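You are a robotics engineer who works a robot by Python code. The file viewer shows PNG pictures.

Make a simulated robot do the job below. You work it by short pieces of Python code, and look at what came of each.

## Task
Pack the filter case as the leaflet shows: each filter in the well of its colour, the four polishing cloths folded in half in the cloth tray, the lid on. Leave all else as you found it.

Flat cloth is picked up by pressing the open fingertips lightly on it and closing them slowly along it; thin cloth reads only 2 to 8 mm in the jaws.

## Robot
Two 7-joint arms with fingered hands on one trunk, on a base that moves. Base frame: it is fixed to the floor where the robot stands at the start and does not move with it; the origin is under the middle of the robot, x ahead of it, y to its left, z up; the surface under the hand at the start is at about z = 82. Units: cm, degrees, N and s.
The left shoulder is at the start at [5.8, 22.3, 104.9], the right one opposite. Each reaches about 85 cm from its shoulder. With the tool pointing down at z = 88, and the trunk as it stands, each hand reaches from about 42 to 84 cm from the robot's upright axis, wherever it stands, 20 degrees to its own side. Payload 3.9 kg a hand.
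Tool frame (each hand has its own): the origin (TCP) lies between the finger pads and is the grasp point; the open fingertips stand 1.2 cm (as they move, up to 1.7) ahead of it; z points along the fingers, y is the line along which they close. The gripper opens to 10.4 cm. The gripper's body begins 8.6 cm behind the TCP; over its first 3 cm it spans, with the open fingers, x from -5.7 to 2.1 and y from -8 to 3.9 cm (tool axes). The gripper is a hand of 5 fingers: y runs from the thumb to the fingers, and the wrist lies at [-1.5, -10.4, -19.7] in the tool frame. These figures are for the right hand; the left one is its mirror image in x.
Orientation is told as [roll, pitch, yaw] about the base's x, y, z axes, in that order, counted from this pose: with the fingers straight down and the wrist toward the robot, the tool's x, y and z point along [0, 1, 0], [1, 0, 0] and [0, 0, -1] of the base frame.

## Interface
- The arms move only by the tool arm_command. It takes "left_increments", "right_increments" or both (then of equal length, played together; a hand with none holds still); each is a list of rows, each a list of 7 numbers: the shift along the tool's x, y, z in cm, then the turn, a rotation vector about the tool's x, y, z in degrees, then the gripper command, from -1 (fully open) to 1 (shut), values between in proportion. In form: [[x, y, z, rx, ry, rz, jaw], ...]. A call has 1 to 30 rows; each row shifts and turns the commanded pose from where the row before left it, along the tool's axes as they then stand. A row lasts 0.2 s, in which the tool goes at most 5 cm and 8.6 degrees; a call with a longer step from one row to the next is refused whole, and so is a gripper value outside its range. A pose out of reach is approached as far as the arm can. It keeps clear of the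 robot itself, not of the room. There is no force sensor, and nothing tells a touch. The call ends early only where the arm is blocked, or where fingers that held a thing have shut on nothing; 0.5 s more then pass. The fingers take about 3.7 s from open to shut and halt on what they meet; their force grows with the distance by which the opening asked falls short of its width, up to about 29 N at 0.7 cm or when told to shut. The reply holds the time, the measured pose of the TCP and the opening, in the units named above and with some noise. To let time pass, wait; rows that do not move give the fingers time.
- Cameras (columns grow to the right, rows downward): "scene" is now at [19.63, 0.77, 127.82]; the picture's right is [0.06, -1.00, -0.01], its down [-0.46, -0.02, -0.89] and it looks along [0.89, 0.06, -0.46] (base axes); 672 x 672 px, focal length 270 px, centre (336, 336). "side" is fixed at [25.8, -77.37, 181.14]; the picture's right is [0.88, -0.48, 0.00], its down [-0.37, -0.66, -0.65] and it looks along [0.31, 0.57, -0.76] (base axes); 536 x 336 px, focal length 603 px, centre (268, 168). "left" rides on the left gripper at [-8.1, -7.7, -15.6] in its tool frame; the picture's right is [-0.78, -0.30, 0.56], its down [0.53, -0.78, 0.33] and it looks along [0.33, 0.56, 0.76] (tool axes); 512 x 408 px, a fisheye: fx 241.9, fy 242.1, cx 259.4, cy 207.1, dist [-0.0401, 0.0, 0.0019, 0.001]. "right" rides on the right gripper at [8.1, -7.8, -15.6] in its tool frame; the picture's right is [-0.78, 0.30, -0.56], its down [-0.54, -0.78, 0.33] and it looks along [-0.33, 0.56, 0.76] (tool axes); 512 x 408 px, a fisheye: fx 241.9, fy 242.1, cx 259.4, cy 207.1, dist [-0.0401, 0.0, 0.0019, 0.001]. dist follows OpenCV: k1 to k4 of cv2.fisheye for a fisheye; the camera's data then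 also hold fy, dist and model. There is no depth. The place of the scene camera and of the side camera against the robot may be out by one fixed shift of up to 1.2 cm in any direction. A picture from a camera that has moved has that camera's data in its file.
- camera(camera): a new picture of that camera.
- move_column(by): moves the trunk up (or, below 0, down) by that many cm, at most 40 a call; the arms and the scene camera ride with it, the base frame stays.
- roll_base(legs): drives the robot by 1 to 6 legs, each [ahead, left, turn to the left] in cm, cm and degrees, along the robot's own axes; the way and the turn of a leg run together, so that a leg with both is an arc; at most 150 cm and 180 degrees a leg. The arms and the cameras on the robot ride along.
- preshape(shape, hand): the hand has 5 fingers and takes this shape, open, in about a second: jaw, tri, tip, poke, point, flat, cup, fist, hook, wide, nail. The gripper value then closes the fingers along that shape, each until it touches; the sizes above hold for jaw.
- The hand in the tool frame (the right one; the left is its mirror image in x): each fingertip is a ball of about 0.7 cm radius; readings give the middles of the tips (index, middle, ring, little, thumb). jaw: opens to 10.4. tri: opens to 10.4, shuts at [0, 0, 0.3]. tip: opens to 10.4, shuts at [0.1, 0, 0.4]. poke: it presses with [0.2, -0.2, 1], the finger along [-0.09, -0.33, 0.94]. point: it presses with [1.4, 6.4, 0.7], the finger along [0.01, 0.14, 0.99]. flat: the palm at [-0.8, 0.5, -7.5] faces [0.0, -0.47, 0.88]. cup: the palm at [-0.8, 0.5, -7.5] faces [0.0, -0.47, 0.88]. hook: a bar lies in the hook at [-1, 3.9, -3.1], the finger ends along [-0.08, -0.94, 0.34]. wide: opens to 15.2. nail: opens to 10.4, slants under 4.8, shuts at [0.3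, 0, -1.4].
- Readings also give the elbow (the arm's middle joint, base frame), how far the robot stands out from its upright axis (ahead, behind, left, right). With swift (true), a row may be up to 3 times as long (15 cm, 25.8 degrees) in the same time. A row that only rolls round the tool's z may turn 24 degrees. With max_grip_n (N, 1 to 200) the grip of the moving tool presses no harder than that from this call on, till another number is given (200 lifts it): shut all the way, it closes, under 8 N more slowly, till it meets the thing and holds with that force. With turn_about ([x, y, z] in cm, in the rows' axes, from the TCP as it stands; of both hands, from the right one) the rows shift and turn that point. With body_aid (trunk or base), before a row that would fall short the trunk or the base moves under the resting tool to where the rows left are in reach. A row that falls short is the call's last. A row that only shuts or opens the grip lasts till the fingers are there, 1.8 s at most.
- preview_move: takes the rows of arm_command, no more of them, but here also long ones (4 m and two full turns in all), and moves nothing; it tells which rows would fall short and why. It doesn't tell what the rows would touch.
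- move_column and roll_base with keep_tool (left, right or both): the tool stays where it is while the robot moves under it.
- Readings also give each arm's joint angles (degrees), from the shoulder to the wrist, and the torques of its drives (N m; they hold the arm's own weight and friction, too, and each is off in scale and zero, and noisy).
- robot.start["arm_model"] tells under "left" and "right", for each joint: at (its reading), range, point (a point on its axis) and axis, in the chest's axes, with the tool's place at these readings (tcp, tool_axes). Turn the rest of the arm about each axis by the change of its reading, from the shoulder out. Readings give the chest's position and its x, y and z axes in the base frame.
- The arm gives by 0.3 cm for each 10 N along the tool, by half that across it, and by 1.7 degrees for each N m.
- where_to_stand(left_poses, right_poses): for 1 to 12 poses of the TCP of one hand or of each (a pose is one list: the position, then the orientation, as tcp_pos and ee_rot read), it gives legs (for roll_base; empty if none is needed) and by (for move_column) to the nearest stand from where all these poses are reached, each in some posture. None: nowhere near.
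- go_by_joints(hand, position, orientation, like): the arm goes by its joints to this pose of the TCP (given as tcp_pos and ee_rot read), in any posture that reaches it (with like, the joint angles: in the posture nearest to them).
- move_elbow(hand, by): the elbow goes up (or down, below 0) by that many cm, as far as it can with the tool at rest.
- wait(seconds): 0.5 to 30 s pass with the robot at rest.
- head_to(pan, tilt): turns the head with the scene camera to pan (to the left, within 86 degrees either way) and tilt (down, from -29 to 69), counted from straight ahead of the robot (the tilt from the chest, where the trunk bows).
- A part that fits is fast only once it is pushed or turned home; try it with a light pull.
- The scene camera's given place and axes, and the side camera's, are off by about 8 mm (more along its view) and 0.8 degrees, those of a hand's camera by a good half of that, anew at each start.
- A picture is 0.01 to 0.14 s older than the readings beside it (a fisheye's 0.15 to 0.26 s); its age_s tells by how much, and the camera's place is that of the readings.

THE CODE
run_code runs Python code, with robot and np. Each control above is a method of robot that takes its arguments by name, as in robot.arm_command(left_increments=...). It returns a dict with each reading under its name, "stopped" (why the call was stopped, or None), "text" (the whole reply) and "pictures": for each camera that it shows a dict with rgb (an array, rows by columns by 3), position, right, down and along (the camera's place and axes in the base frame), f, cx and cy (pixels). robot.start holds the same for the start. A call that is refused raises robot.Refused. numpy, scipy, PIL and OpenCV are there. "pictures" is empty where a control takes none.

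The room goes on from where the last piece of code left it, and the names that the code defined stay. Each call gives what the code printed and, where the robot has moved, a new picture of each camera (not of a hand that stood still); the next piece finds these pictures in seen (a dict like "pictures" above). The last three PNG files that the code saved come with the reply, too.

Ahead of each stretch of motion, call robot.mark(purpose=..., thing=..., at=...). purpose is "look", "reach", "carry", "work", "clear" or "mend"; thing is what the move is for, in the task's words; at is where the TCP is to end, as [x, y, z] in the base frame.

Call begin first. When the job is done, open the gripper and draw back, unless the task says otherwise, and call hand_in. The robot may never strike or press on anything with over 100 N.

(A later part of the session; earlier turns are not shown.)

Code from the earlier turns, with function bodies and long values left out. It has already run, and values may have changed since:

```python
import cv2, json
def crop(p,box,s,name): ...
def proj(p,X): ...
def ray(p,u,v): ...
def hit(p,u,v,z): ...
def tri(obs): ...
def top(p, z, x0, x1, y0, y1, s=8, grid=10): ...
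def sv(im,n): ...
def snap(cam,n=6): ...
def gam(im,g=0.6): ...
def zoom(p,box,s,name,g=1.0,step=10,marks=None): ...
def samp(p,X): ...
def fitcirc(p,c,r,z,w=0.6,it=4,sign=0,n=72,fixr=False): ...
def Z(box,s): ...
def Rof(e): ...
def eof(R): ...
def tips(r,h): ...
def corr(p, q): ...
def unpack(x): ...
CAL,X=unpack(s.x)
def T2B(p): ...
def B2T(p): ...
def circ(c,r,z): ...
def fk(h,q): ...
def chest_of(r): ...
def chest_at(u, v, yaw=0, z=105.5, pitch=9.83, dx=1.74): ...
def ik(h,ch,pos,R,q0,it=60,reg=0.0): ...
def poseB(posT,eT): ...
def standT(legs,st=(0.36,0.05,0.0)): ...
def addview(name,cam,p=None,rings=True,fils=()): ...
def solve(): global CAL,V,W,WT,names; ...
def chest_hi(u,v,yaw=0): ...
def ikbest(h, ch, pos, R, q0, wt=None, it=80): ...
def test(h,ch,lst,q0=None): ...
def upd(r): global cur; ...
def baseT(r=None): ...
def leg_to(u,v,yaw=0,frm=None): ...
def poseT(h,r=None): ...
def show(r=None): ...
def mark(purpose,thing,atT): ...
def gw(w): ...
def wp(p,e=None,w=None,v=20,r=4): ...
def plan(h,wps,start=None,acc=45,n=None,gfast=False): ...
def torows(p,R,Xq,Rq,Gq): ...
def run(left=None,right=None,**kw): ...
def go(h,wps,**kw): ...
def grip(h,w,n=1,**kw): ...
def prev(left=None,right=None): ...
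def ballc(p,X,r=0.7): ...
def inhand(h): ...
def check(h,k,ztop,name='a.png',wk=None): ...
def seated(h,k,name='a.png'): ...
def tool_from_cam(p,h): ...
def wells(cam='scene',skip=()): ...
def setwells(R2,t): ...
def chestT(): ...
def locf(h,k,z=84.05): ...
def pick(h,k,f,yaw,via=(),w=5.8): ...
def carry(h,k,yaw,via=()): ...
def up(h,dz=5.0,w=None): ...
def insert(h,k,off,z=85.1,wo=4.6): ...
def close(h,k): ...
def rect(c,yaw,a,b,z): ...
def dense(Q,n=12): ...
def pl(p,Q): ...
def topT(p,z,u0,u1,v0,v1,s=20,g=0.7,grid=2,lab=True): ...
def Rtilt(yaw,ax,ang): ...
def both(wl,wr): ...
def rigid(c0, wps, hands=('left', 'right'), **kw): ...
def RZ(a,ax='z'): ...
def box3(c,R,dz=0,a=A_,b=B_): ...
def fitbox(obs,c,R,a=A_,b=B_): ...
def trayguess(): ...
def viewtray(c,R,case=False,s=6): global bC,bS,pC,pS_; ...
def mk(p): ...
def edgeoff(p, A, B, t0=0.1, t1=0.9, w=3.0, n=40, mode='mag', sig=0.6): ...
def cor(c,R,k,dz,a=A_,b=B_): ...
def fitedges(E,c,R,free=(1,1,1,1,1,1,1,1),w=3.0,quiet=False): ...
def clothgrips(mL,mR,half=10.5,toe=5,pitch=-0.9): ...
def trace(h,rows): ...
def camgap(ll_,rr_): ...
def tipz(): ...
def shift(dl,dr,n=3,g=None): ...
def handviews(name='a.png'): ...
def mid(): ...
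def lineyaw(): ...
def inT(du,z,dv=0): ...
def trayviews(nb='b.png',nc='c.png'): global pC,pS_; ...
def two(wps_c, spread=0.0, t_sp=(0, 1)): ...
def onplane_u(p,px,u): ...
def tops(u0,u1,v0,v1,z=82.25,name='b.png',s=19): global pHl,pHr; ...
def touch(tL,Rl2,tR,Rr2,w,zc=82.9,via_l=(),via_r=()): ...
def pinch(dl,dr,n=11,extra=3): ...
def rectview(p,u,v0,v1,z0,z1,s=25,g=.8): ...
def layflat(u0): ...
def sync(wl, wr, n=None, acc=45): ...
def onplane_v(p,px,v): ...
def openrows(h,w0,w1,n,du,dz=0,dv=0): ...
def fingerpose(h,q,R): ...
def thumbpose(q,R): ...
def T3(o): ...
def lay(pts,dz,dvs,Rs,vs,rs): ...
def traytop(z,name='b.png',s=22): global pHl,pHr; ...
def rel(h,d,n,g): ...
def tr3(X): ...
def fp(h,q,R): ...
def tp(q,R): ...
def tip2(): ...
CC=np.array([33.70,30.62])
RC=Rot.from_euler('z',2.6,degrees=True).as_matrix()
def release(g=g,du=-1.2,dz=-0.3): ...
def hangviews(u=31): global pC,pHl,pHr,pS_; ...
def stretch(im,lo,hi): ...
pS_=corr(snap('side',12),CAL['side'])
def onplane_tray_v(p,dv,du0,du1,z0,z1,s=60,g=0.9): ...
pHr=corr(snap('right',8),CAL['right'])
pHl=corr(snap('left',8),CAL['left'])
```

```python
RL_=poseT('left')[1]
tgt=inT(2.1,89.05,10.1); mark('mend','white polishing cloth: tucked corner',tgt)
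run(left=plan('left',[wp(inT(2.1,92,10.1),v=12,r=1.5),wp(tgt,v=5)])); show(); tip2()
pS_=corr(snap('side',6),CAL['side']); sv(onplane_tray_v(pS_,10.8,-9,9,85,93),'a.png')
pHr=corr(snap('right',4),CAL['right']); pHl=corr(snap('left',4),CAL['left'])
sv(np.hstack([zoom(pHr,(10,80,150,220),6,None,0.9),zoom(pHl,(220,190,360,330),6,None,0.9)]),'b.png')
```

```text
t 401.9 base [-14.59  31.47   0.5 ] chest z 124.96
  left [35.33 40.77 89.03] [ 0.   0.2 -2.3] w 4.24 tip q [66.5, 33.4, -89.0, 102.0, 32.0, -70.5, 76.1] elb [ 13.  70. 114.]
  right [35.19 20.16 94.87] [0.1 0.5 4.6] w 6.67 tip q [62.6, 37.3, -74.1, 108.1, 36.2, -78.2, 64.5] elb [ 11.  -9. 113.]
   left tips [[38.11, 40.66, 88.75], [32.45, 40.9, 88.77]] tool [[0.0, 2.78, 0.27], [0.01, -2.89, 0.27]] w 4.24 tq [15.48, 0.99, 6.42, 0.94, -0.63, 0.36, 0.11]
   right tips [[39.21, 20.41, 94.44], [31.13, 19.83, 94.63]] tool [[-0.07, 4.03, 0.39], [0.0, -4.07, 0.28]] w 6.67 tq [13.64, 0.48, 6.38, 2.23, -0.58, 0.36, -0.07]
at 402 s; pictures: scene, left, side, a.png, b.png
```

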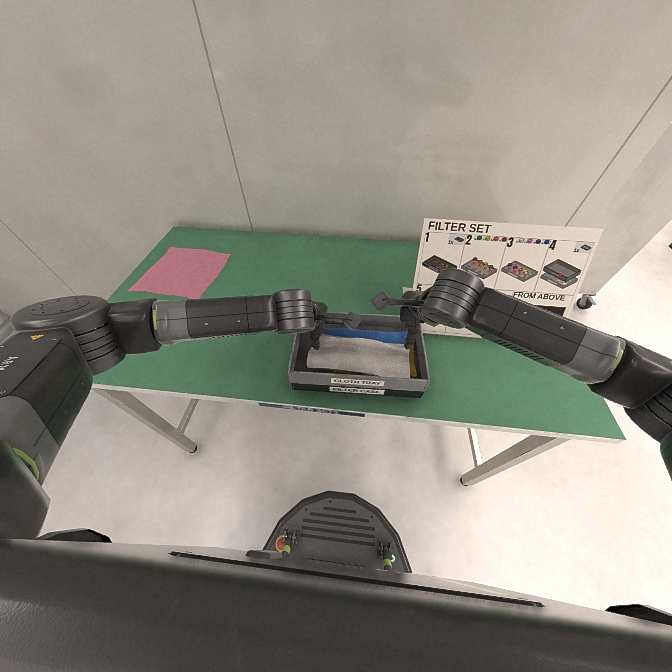

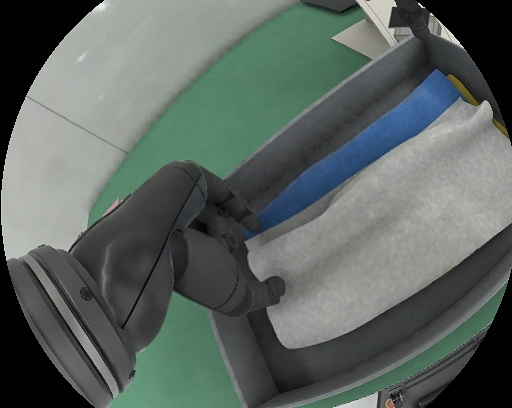

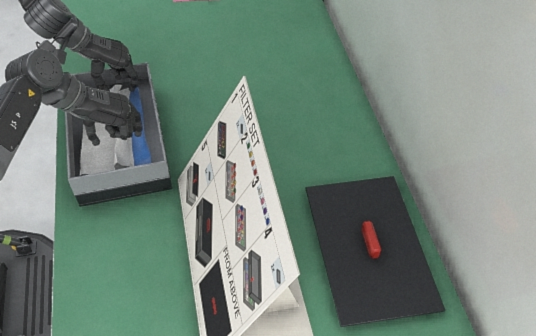

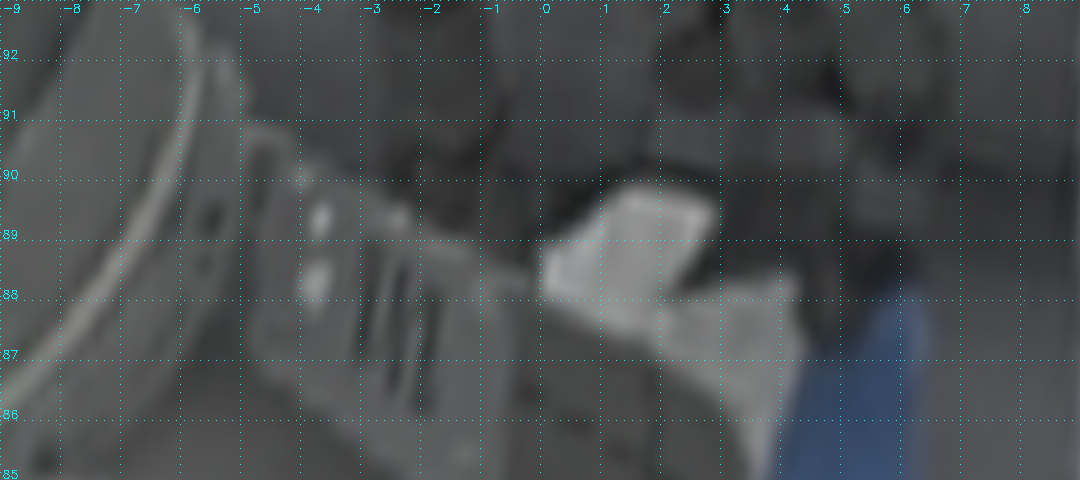

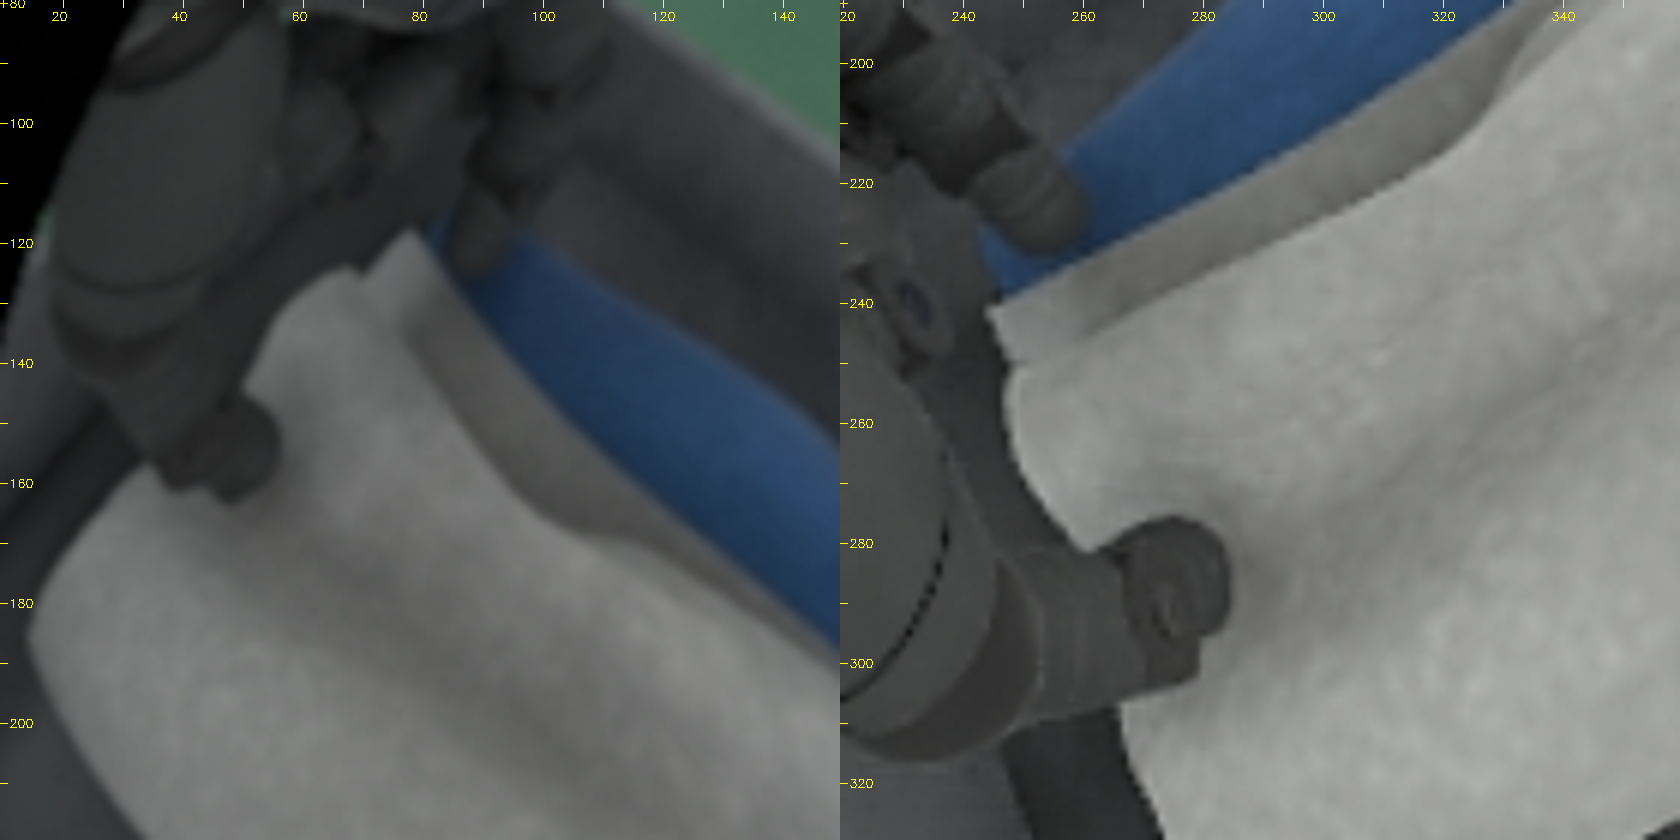

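```python
mark('mend','white polishing cloth: tucked corner',inT(1.0,91.5,10.1))
run(left=rel('left',[-1.1,0,-0.05],7,1)+[[0,0,0,0,0,0,1]],max_grip_n=15); tip2()
run(left=rel('left',[0,0,2.5],4,1)); show(); tip2()
pS_=corr(snap('side',6),CAL['side']); sv(onplane_tray_v(pS_,10.8,-9,9,85,95),'a.png')
pHr=corr(snap('right',4),CAL['right']); pHl=corr(snap('left',4),CAL['left'])
sv(np.hstack([zoom(pHr,(0,60,180,240),4.5,None,0.9),zoom(pHl,(220,160,400,340),4.5,None,0.9)]),'b.png')
```

```text
left tips [[34.57, 40.51, 88.58], [33.24, 40.83, 88.64]] tool [[-0.21, 0.38, 0.44], [0.06, -0.97, 0.38]] w 0.0 tq [15.46, 1.29, 6.38, 0.57, -0.56, 0.38, 0.04]
   right tips [[39.21, 20.42, 94.44], [31.13, 19.84, 94.63]] tool [[-0.07, 4.03, 0.39], [0.0, -4.07, 0.28]] w 6.67 tq [13.91, 0.49, 6.37, 2.38, -0.54, 0.35, -0.04]
t 405.5 base [-14.59  31.47   0.5 ] chest z 124.96
  left [34.21 40.77 91.43] [-0.   0.1 -2.2] w 0.0 tip q [67.8, 34.7, -87.4, 106.5, 33.6, -74.2, 76.2] elb [ 13.  71. 114.]
  right [35.19 20.17 94.88] [0.1 0.5 4.6] w 6.67 tip q [62.6, 37.3, -74.1, 108.1, 36.2, -78.2, 64.5] elb [ 11.  -9. 113.]
   left tips [[34.76, 40.47, 91.01], [33.3, 40.93, 91.03]] tool [[-0.28, 0.56, 0.42], [0.12, -0.92, 0.4]] w 0.0 tq [15.88, 1.69, 6.31, 0.93, -0.5, 0.3, 0.0]
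   right tips [[39.21, 20.42, 94.45], [31.13, 19.84, 94.64]] tool [[-0.07, 4.03, 0.39], [0.0, -4.07, 0.28]] w 6.67 tq [14.1, 0.53, 6.5, 2.27, -0.55, 0.32, -0.05]
at 406 s; pictures: scene, left, side, a.png, b.png
```

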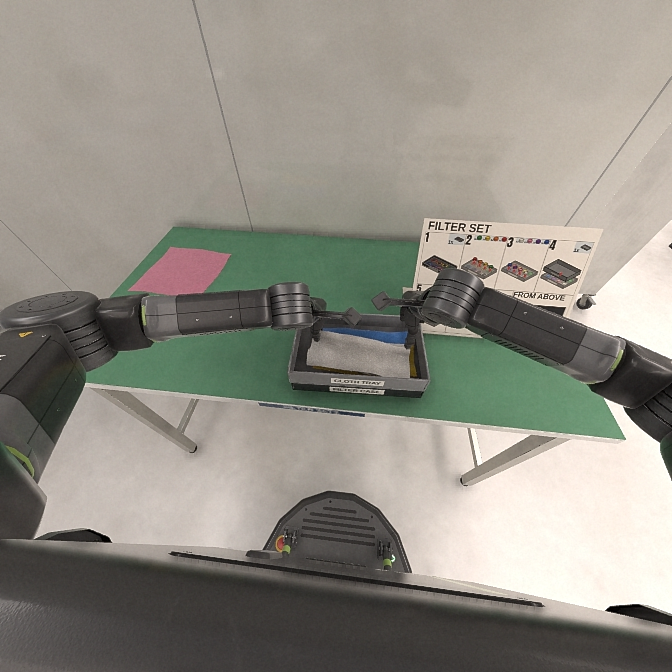

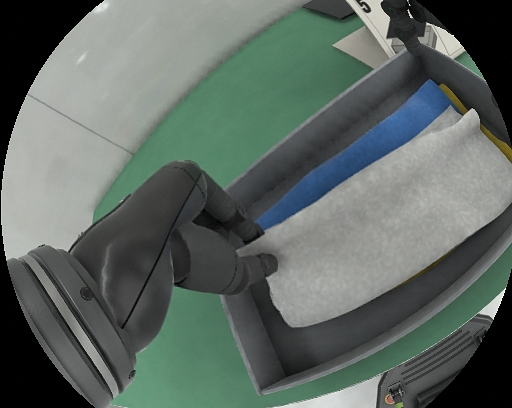

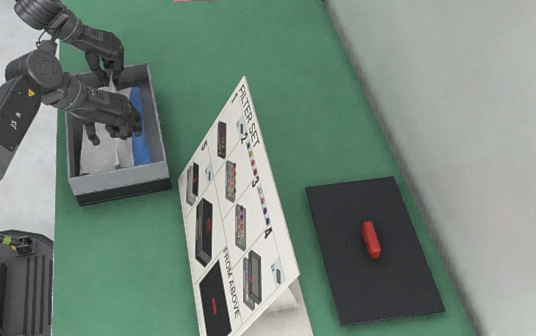

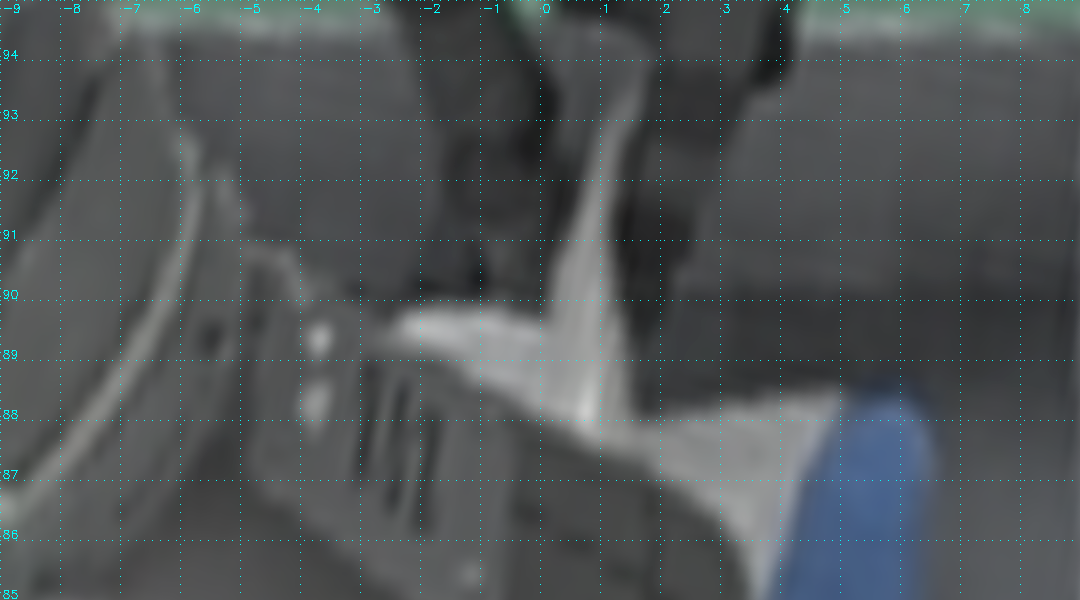

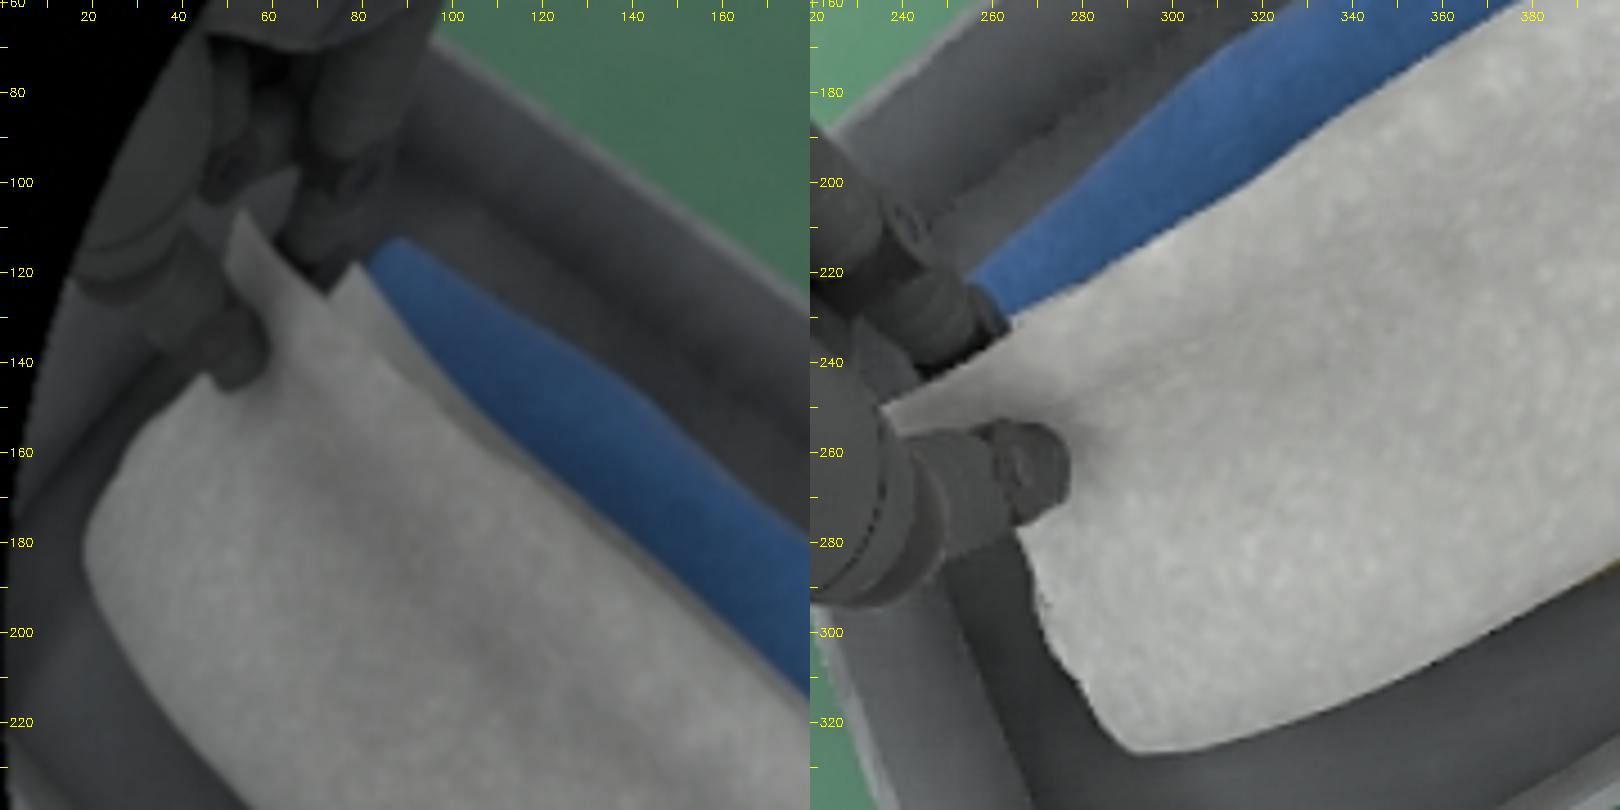

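```python
mark('mend','white polishing cloth: tucked corner',inT(3.9,92.0,10.1))
run(left=plan('left',[wp(inT(1.8,93.2,10.1),v=6,r=1.2),wp(inT(3.9,92.0,10.1),v=5)])); show(); tip2()
def lookL():
    global pS_,pHl,pHr
    pS_=corr(snap('side',6),CAL['side']); sv(np.hstack([onplane_tray_v(pS_,10.8,-9,9,85,95,s=50),cv2.resize(zoom(pS_,(70,60,170,185),4,None,0.9),(400,500))]),'a.png')
    pHr=corr(snap('right',4),CAL['right']); pHl=corr(snap('left',4),CAL['left'])
    sv(np.hstack([zoom(pHr,(0,60,270,330),3,None,0.9),zoom(pHl,(220,80,490,350),3,None,0.9)]),'b.png')
lookL()
```

```text
t 406.9 base [-14.59  31.47   0.5 ] chest z 124.9
  left [37.12 40.84 92.07] [ 0.  -0.2 -2.3] w 0.0 tip q [69.9, 33.1, -87.2, 100.9, 36.1, -71.5, 73.1] elb [ 13.  70. 115.]
  right [35.19 20.17 94.88] [0.1 0.5 4.6] w 6.67 tip q [62.6, 37.3, -74.0, 108.1, 36.3, -78.3, 64.5] elb [ 11.  -9. 113.]
   left tips [[37.67, 40.54, 91.65], [36.21, 41.0, 91.67]] tool [[-0.28, 0.56, 0.42], [0.12, -0.92, 0.4]] w 0.0 tq [15.54, 1.44, 5.95, 0.7, -0.67, 0.34, 0.12]
   right tips [[39.21, 20.42, 94.45], [31.13, 19.84, 94.64]] tool [[-0.07, 4.03, 0.39], [0.0, -4.07, 0.28]] w 6.67 tq [14.17, 1.01, 6.27, 2.31, -0.54, 0.31, -0.05]
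at 407 s; pictures: scene, left, side, a.png, b.png
```

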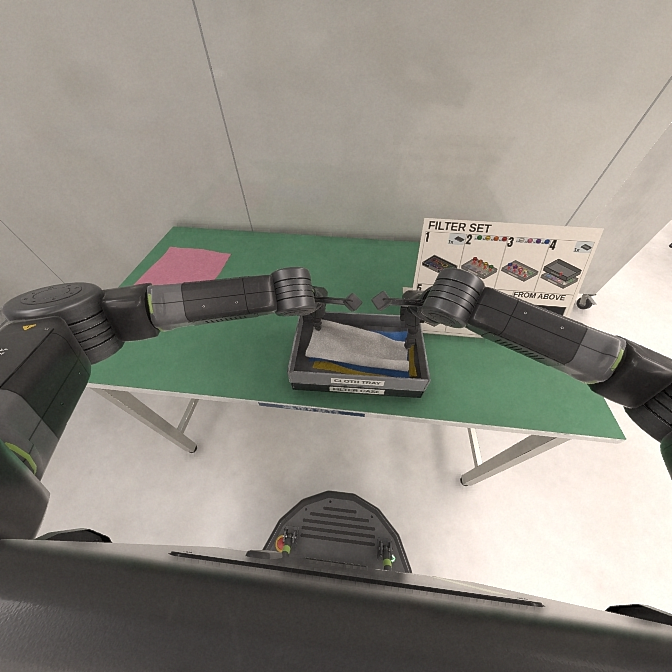

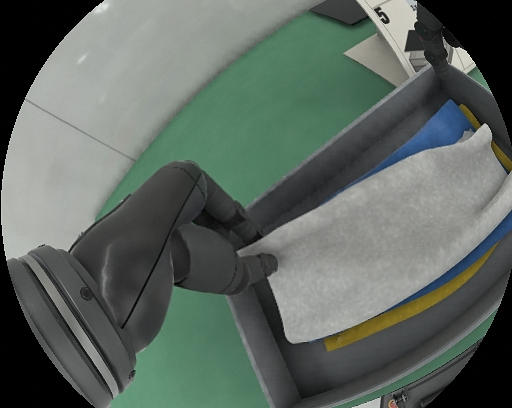

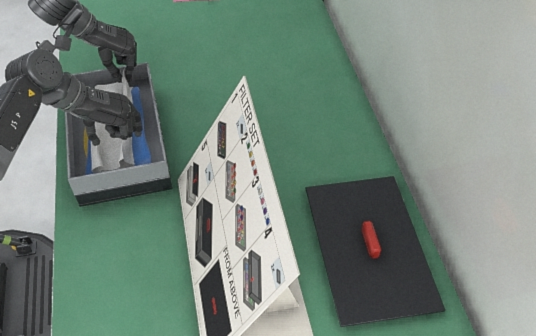

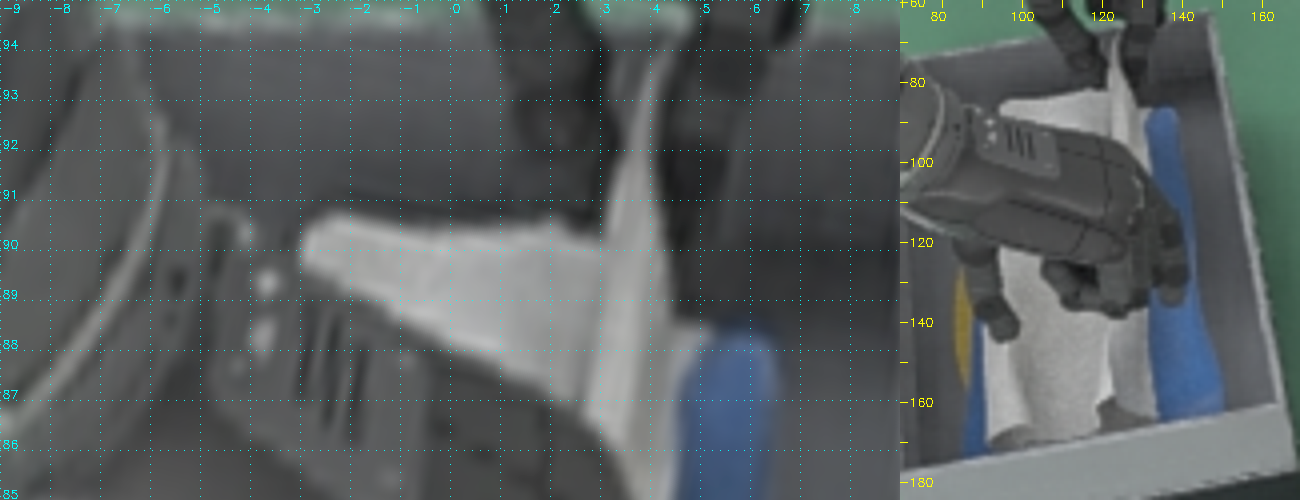

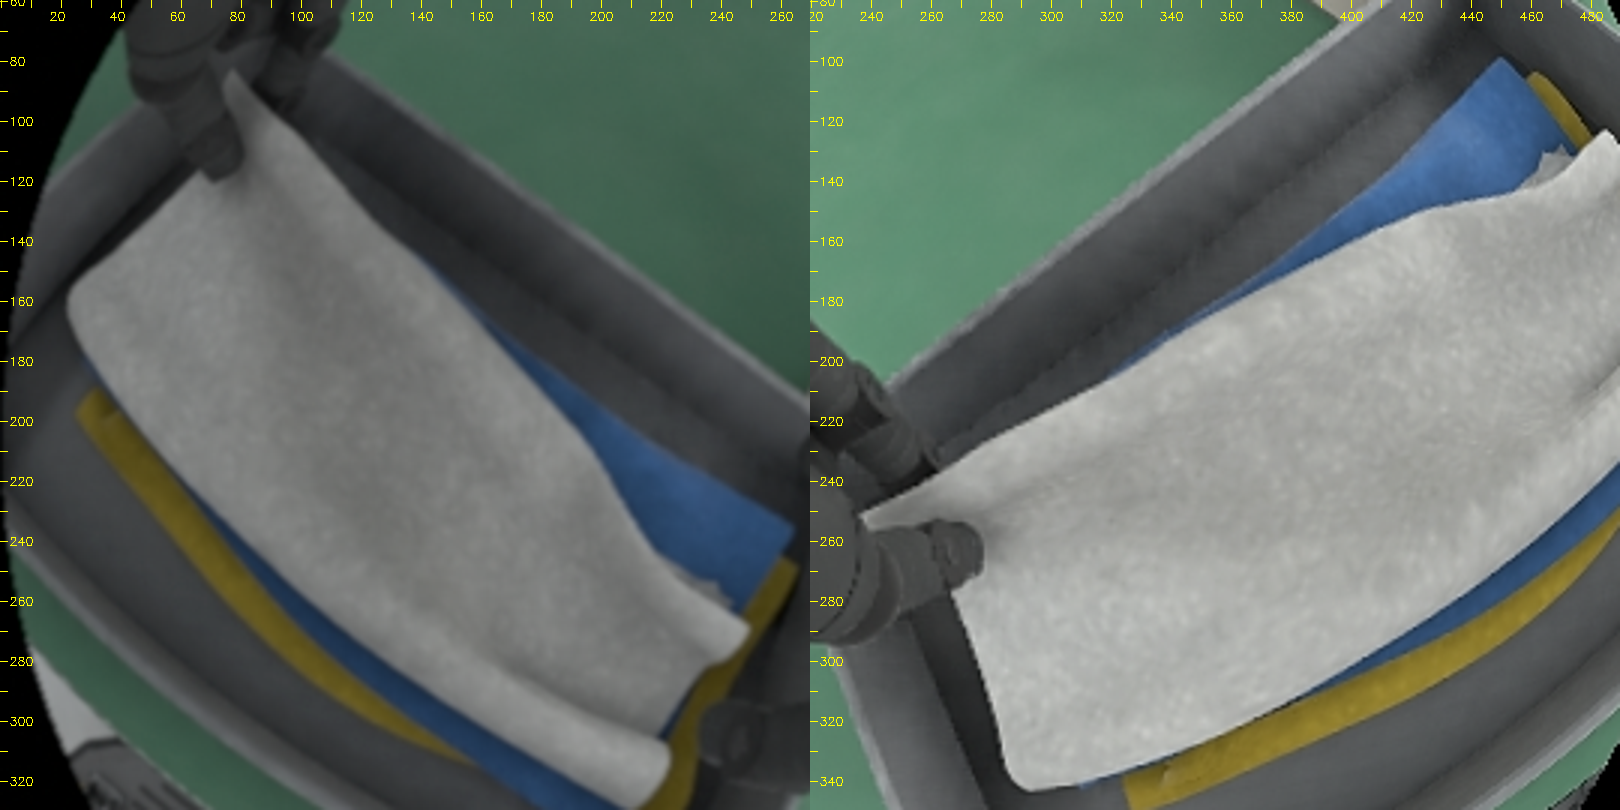

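```python
mark('mend','white polishing cloth: tucked corner',inT(2.4,89.1,10.1))
run(left=plan('left',[wp(inT(5.0,91.3,10.1),v=5,r=0.6),wp(inT(3.9,89.7,10.1),v=4,r=0.6),wp(inT(2.4,89.1,10.1),v=4)])); show(); tip2()
lookL()
```

```text
t 408.7 base [-14.59  31.47   0.5 ] chest z 124.9
  left [35.66 40.88 89.06] [ 0.  -0.2 -2.3] w 0.0 tip q [66.0, 33.4, -88.2, 101.6, 31.5, -70.4, 75.4] elb [ 13.  70. 113.]
  right [35.18 20.16 94.88] [0.1 0.5 4.6] w 6.67 tip q [62.6, 37.3, -74.0, 108.1, 36.3, -78.2, 64.5] elb [ 11.  -9. 113.]
   left tips [[36.21, 40.58, 88.64], [34.74, 41.04, 88.66]] tool [[-0.28, 0.56, 0.42], [0.12, -0.92, 0.4]] w 0.0 tq [15.36, 0.67, 5.65, 0.81, -0.62, 0.41, 0.06]
   right tips [[39.2, 20.42, 94.45], [31.12, 19.84, 94.64]] tool [[-0.07, 4.03, 0.39], [0.0, -4.07, 0.28]] w 6.67 tq [14.01, 0.05, 6.24, 1.83, -0.54, 0.33, -0.09]
at 409 s; pictures: scene, left, side, a.png, b.png
```

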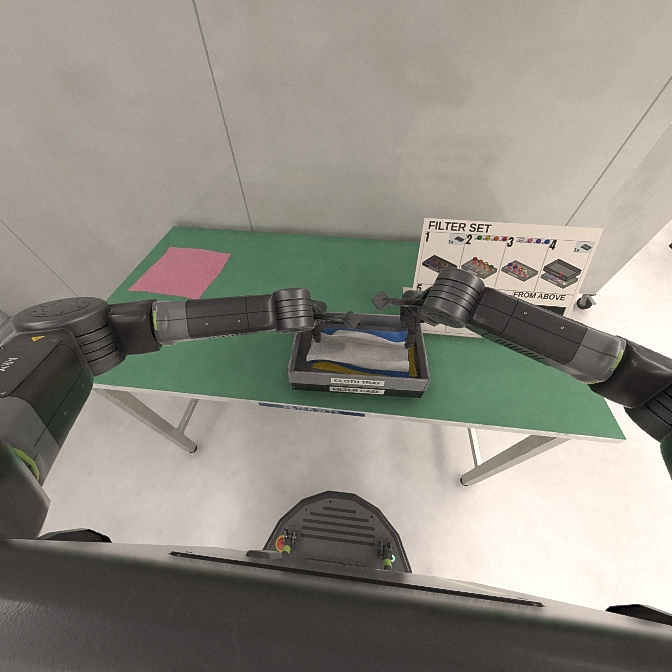

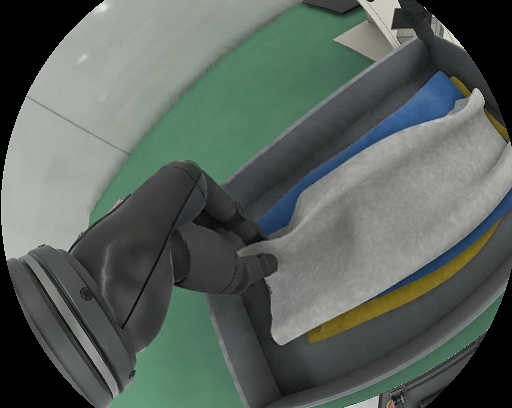

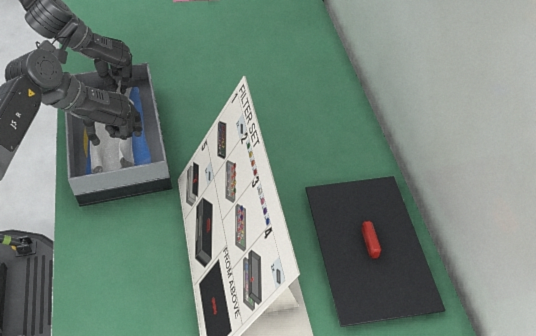

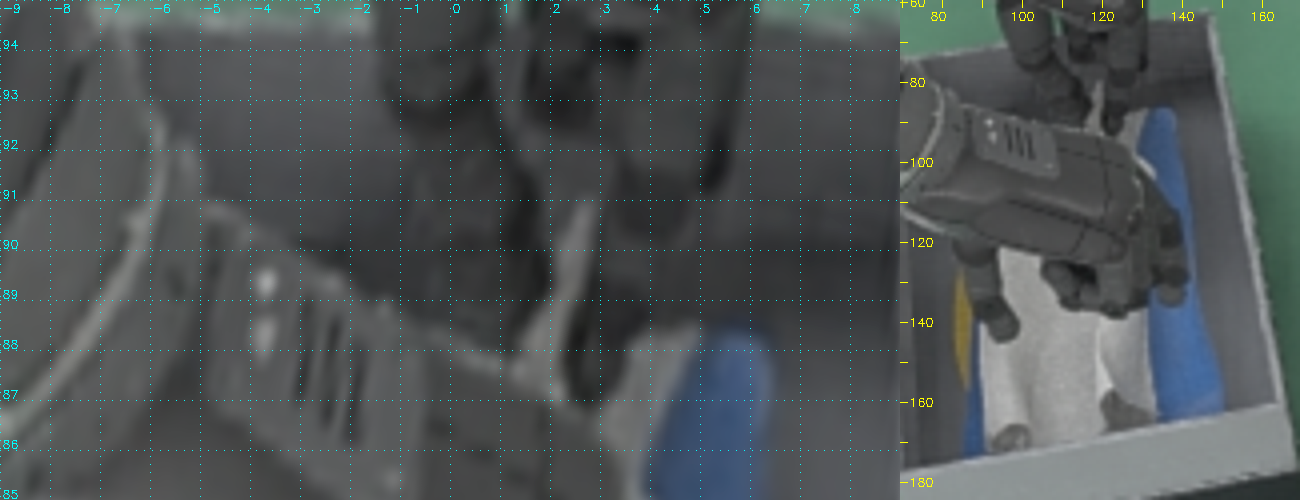

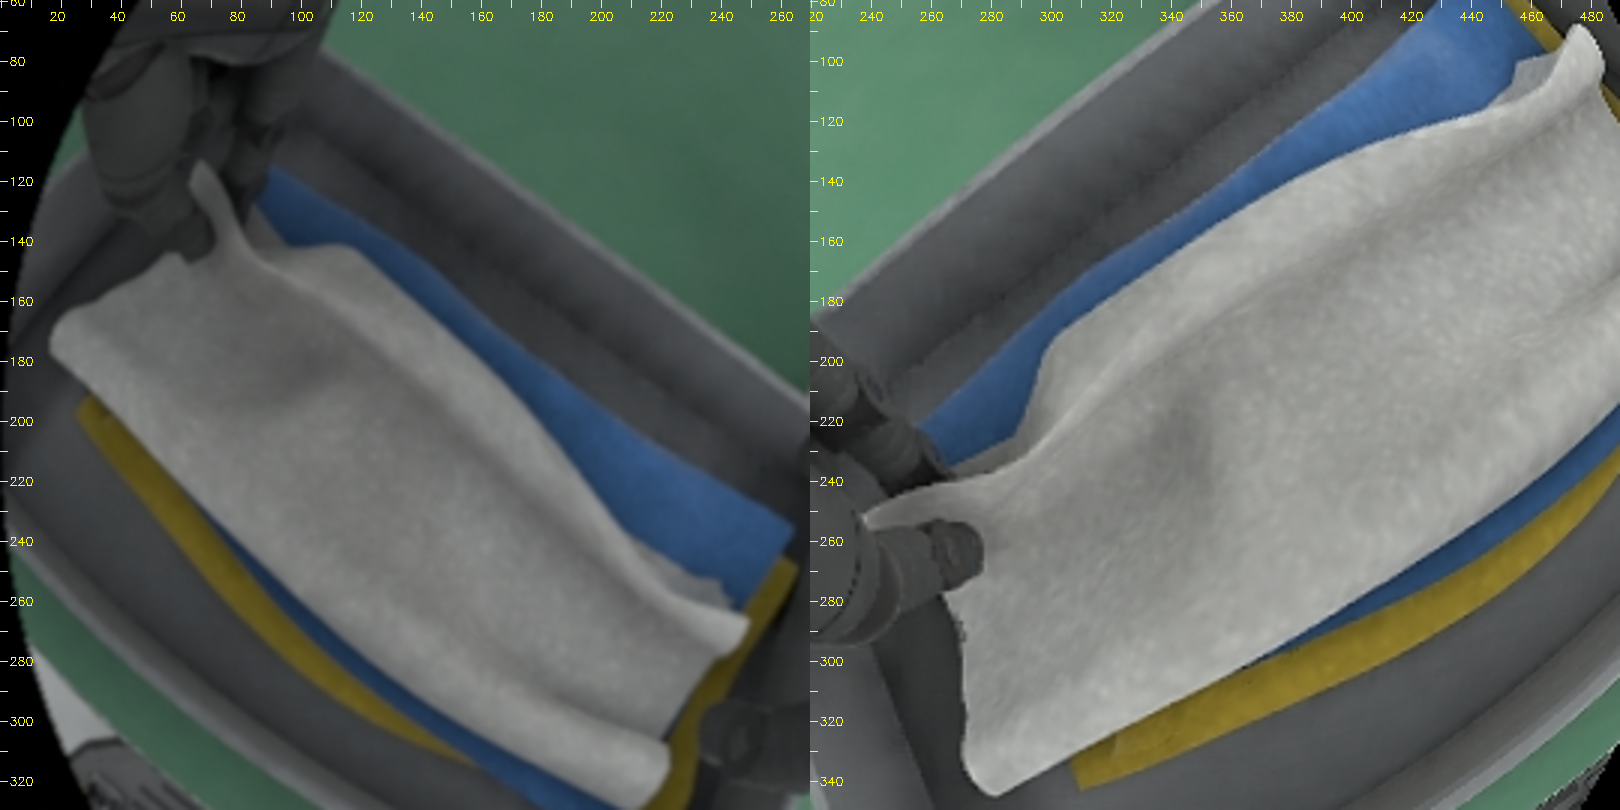

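```python
mark('mend','white polishing cloth: tucked corner',inT(0.0,89.7,10.1))
run(left=plan('left',[wp(inT(1.8,89.8,10.1),v=4,r=0.5),wp(inT(0.0,89.7,10.1),v=4)])); show(); tip2()
lookL(); traytop(88.6,'c.png')
```

```text
t 410.0 base [-14.59  31.47   0.5 ] chest z 124.87
  left [33.29 40.67 89.77] [ 0.1 -0.3 -2.3] w 0.0 tip q [66.5, 34.8, -89.2, 107.3, 30.7, -73.6, 78.5] elb [ 12.  71. 114.]
  right [35.19 20.17 94.88] [0.1 0.5 4.6] w 6.67 tip q [62.7, 37.3, -74.0, 108.1, 36.3, -78.3, 64.5] elb [ 11.  -9. 113.]
   left tips [[33.84, 40.37, 89.35], [32.38, 40.83, 89.37]] tool [[-0.28, 0.56, 0.42], [0.12, -0.92, 0.4]] w 0.0 tq [14.72, 1.99, 5.94, 0.65, -0.54, 0.38, 0.03]
   right tips [[39.21, 20.42, 94.45], [31.13, 19.84, 94.64]] tool [[-0.07, 4.03, 0.39], [0.0, -4.07, 0.28]] w 6.67 tq [14.43, 0.58, 6.28, 2.09, -0.55, 0.37, -0.06]
at 410 s; pictures: scene, left, side, a.png, b.png, c.png
```

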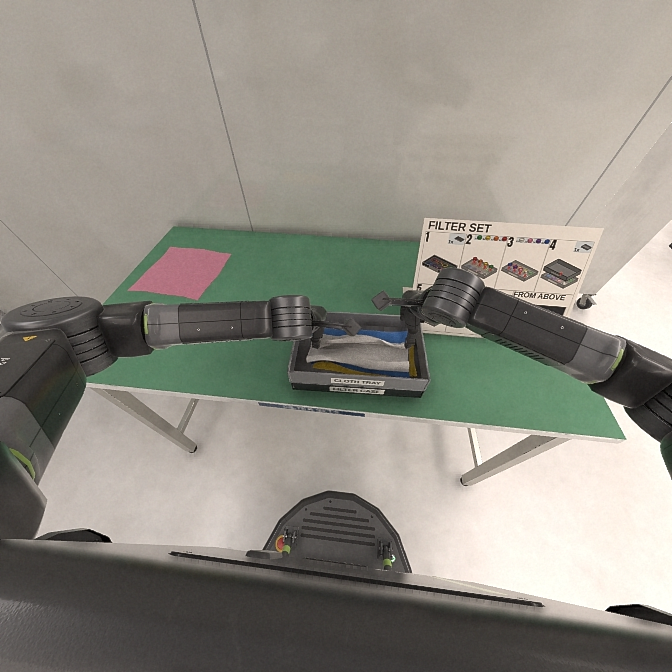

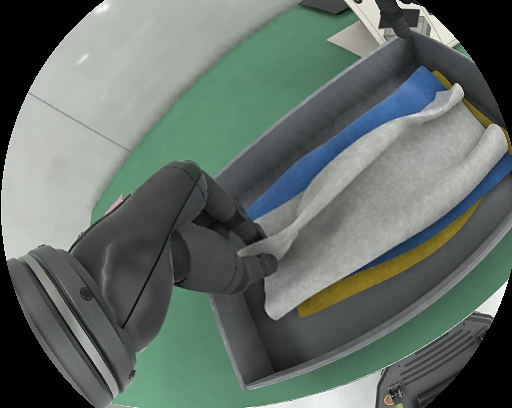

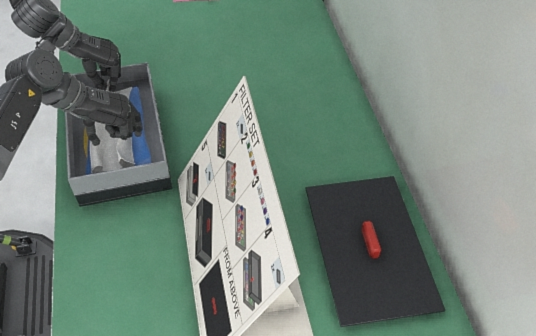

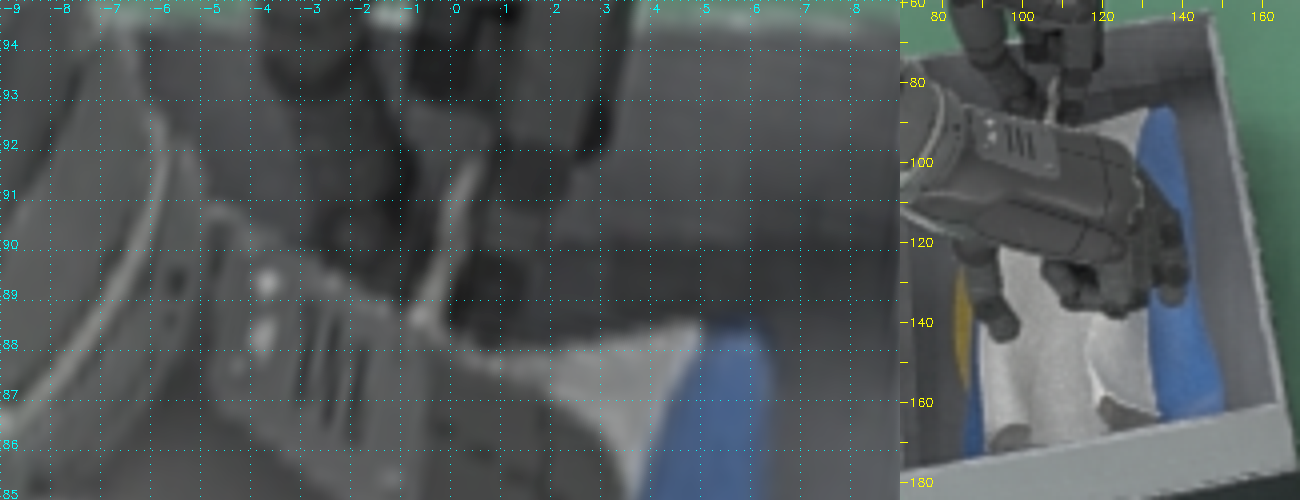

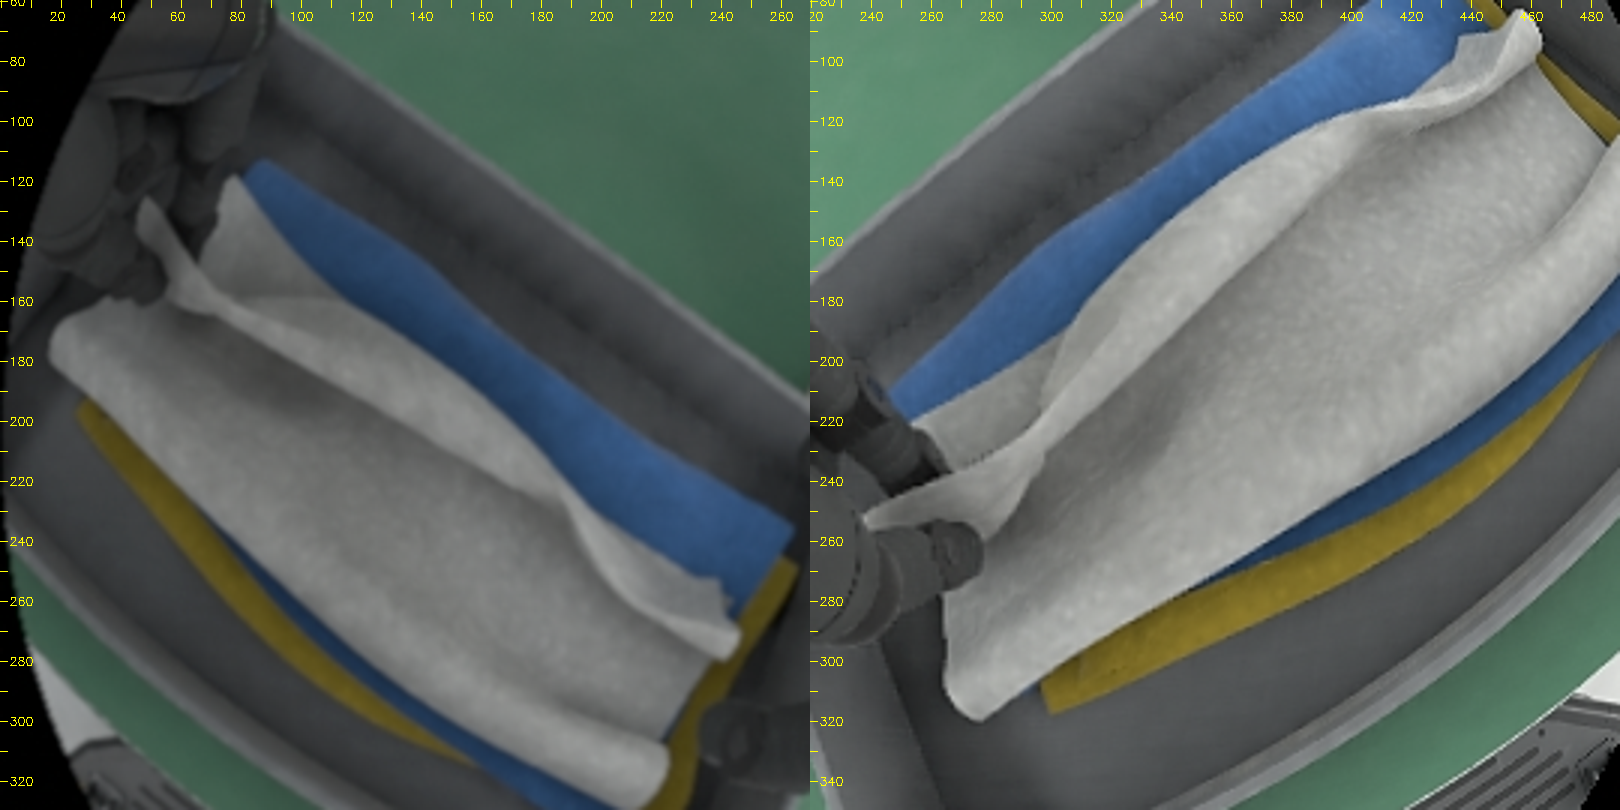

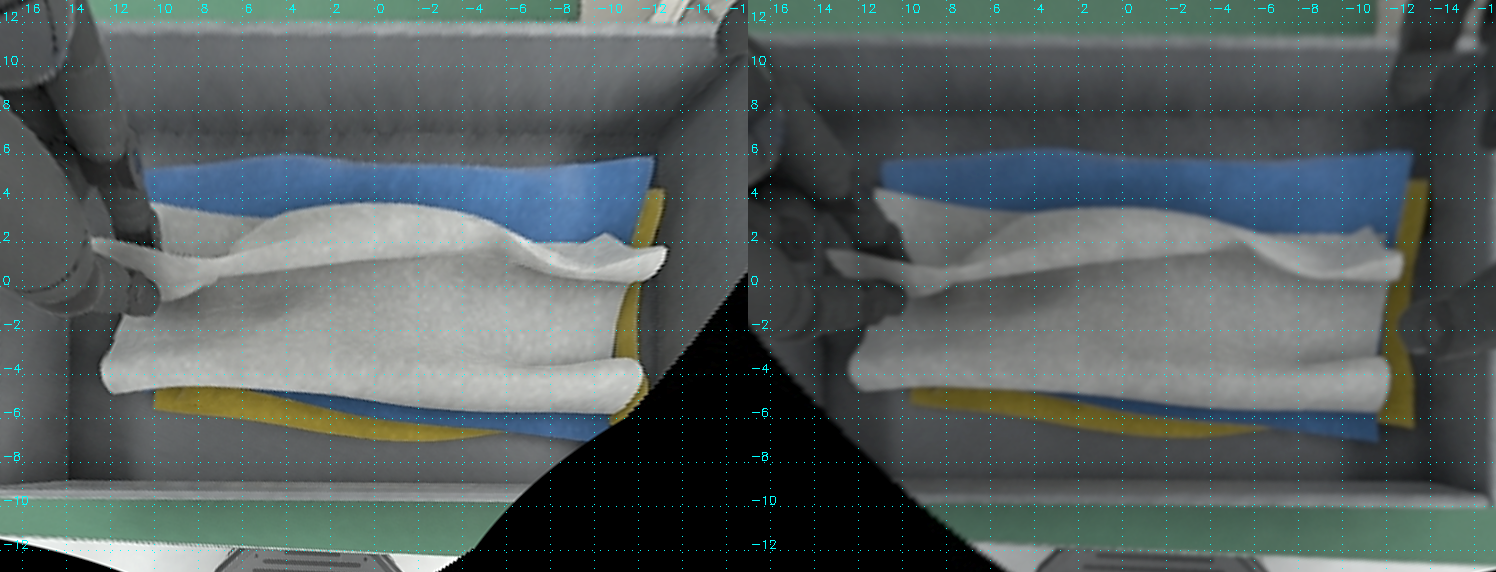

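```python
pS_=corr(snap('side',12),CAL['side']); pC=corr(snap('scene',8),CAL['scene'])
sv(onplane_tray_v(pS_,-11.3,-9,9,86,93,s=60),'a.png')
uv=proj(pC,T2B(inT(0,89))).astype(int); zoom(pC,(uv[0]-75,uv[1]-45,uv[0]+75,uv[1]+45),8,'c.png',0.8)
pHr=corr(snap('right',6),CAL['right']); pHl=corr(snap('left',6),CAL['left'])
sv(np.hstack([zoom(pHr,(160,220,280,350),6.5,None,0.9),zoom(pHl,(392,50,512,180),6.5,None,0.9)]),'b.png')
```

```text
at 410 s; pictures: a.png, c.png, b.png
```

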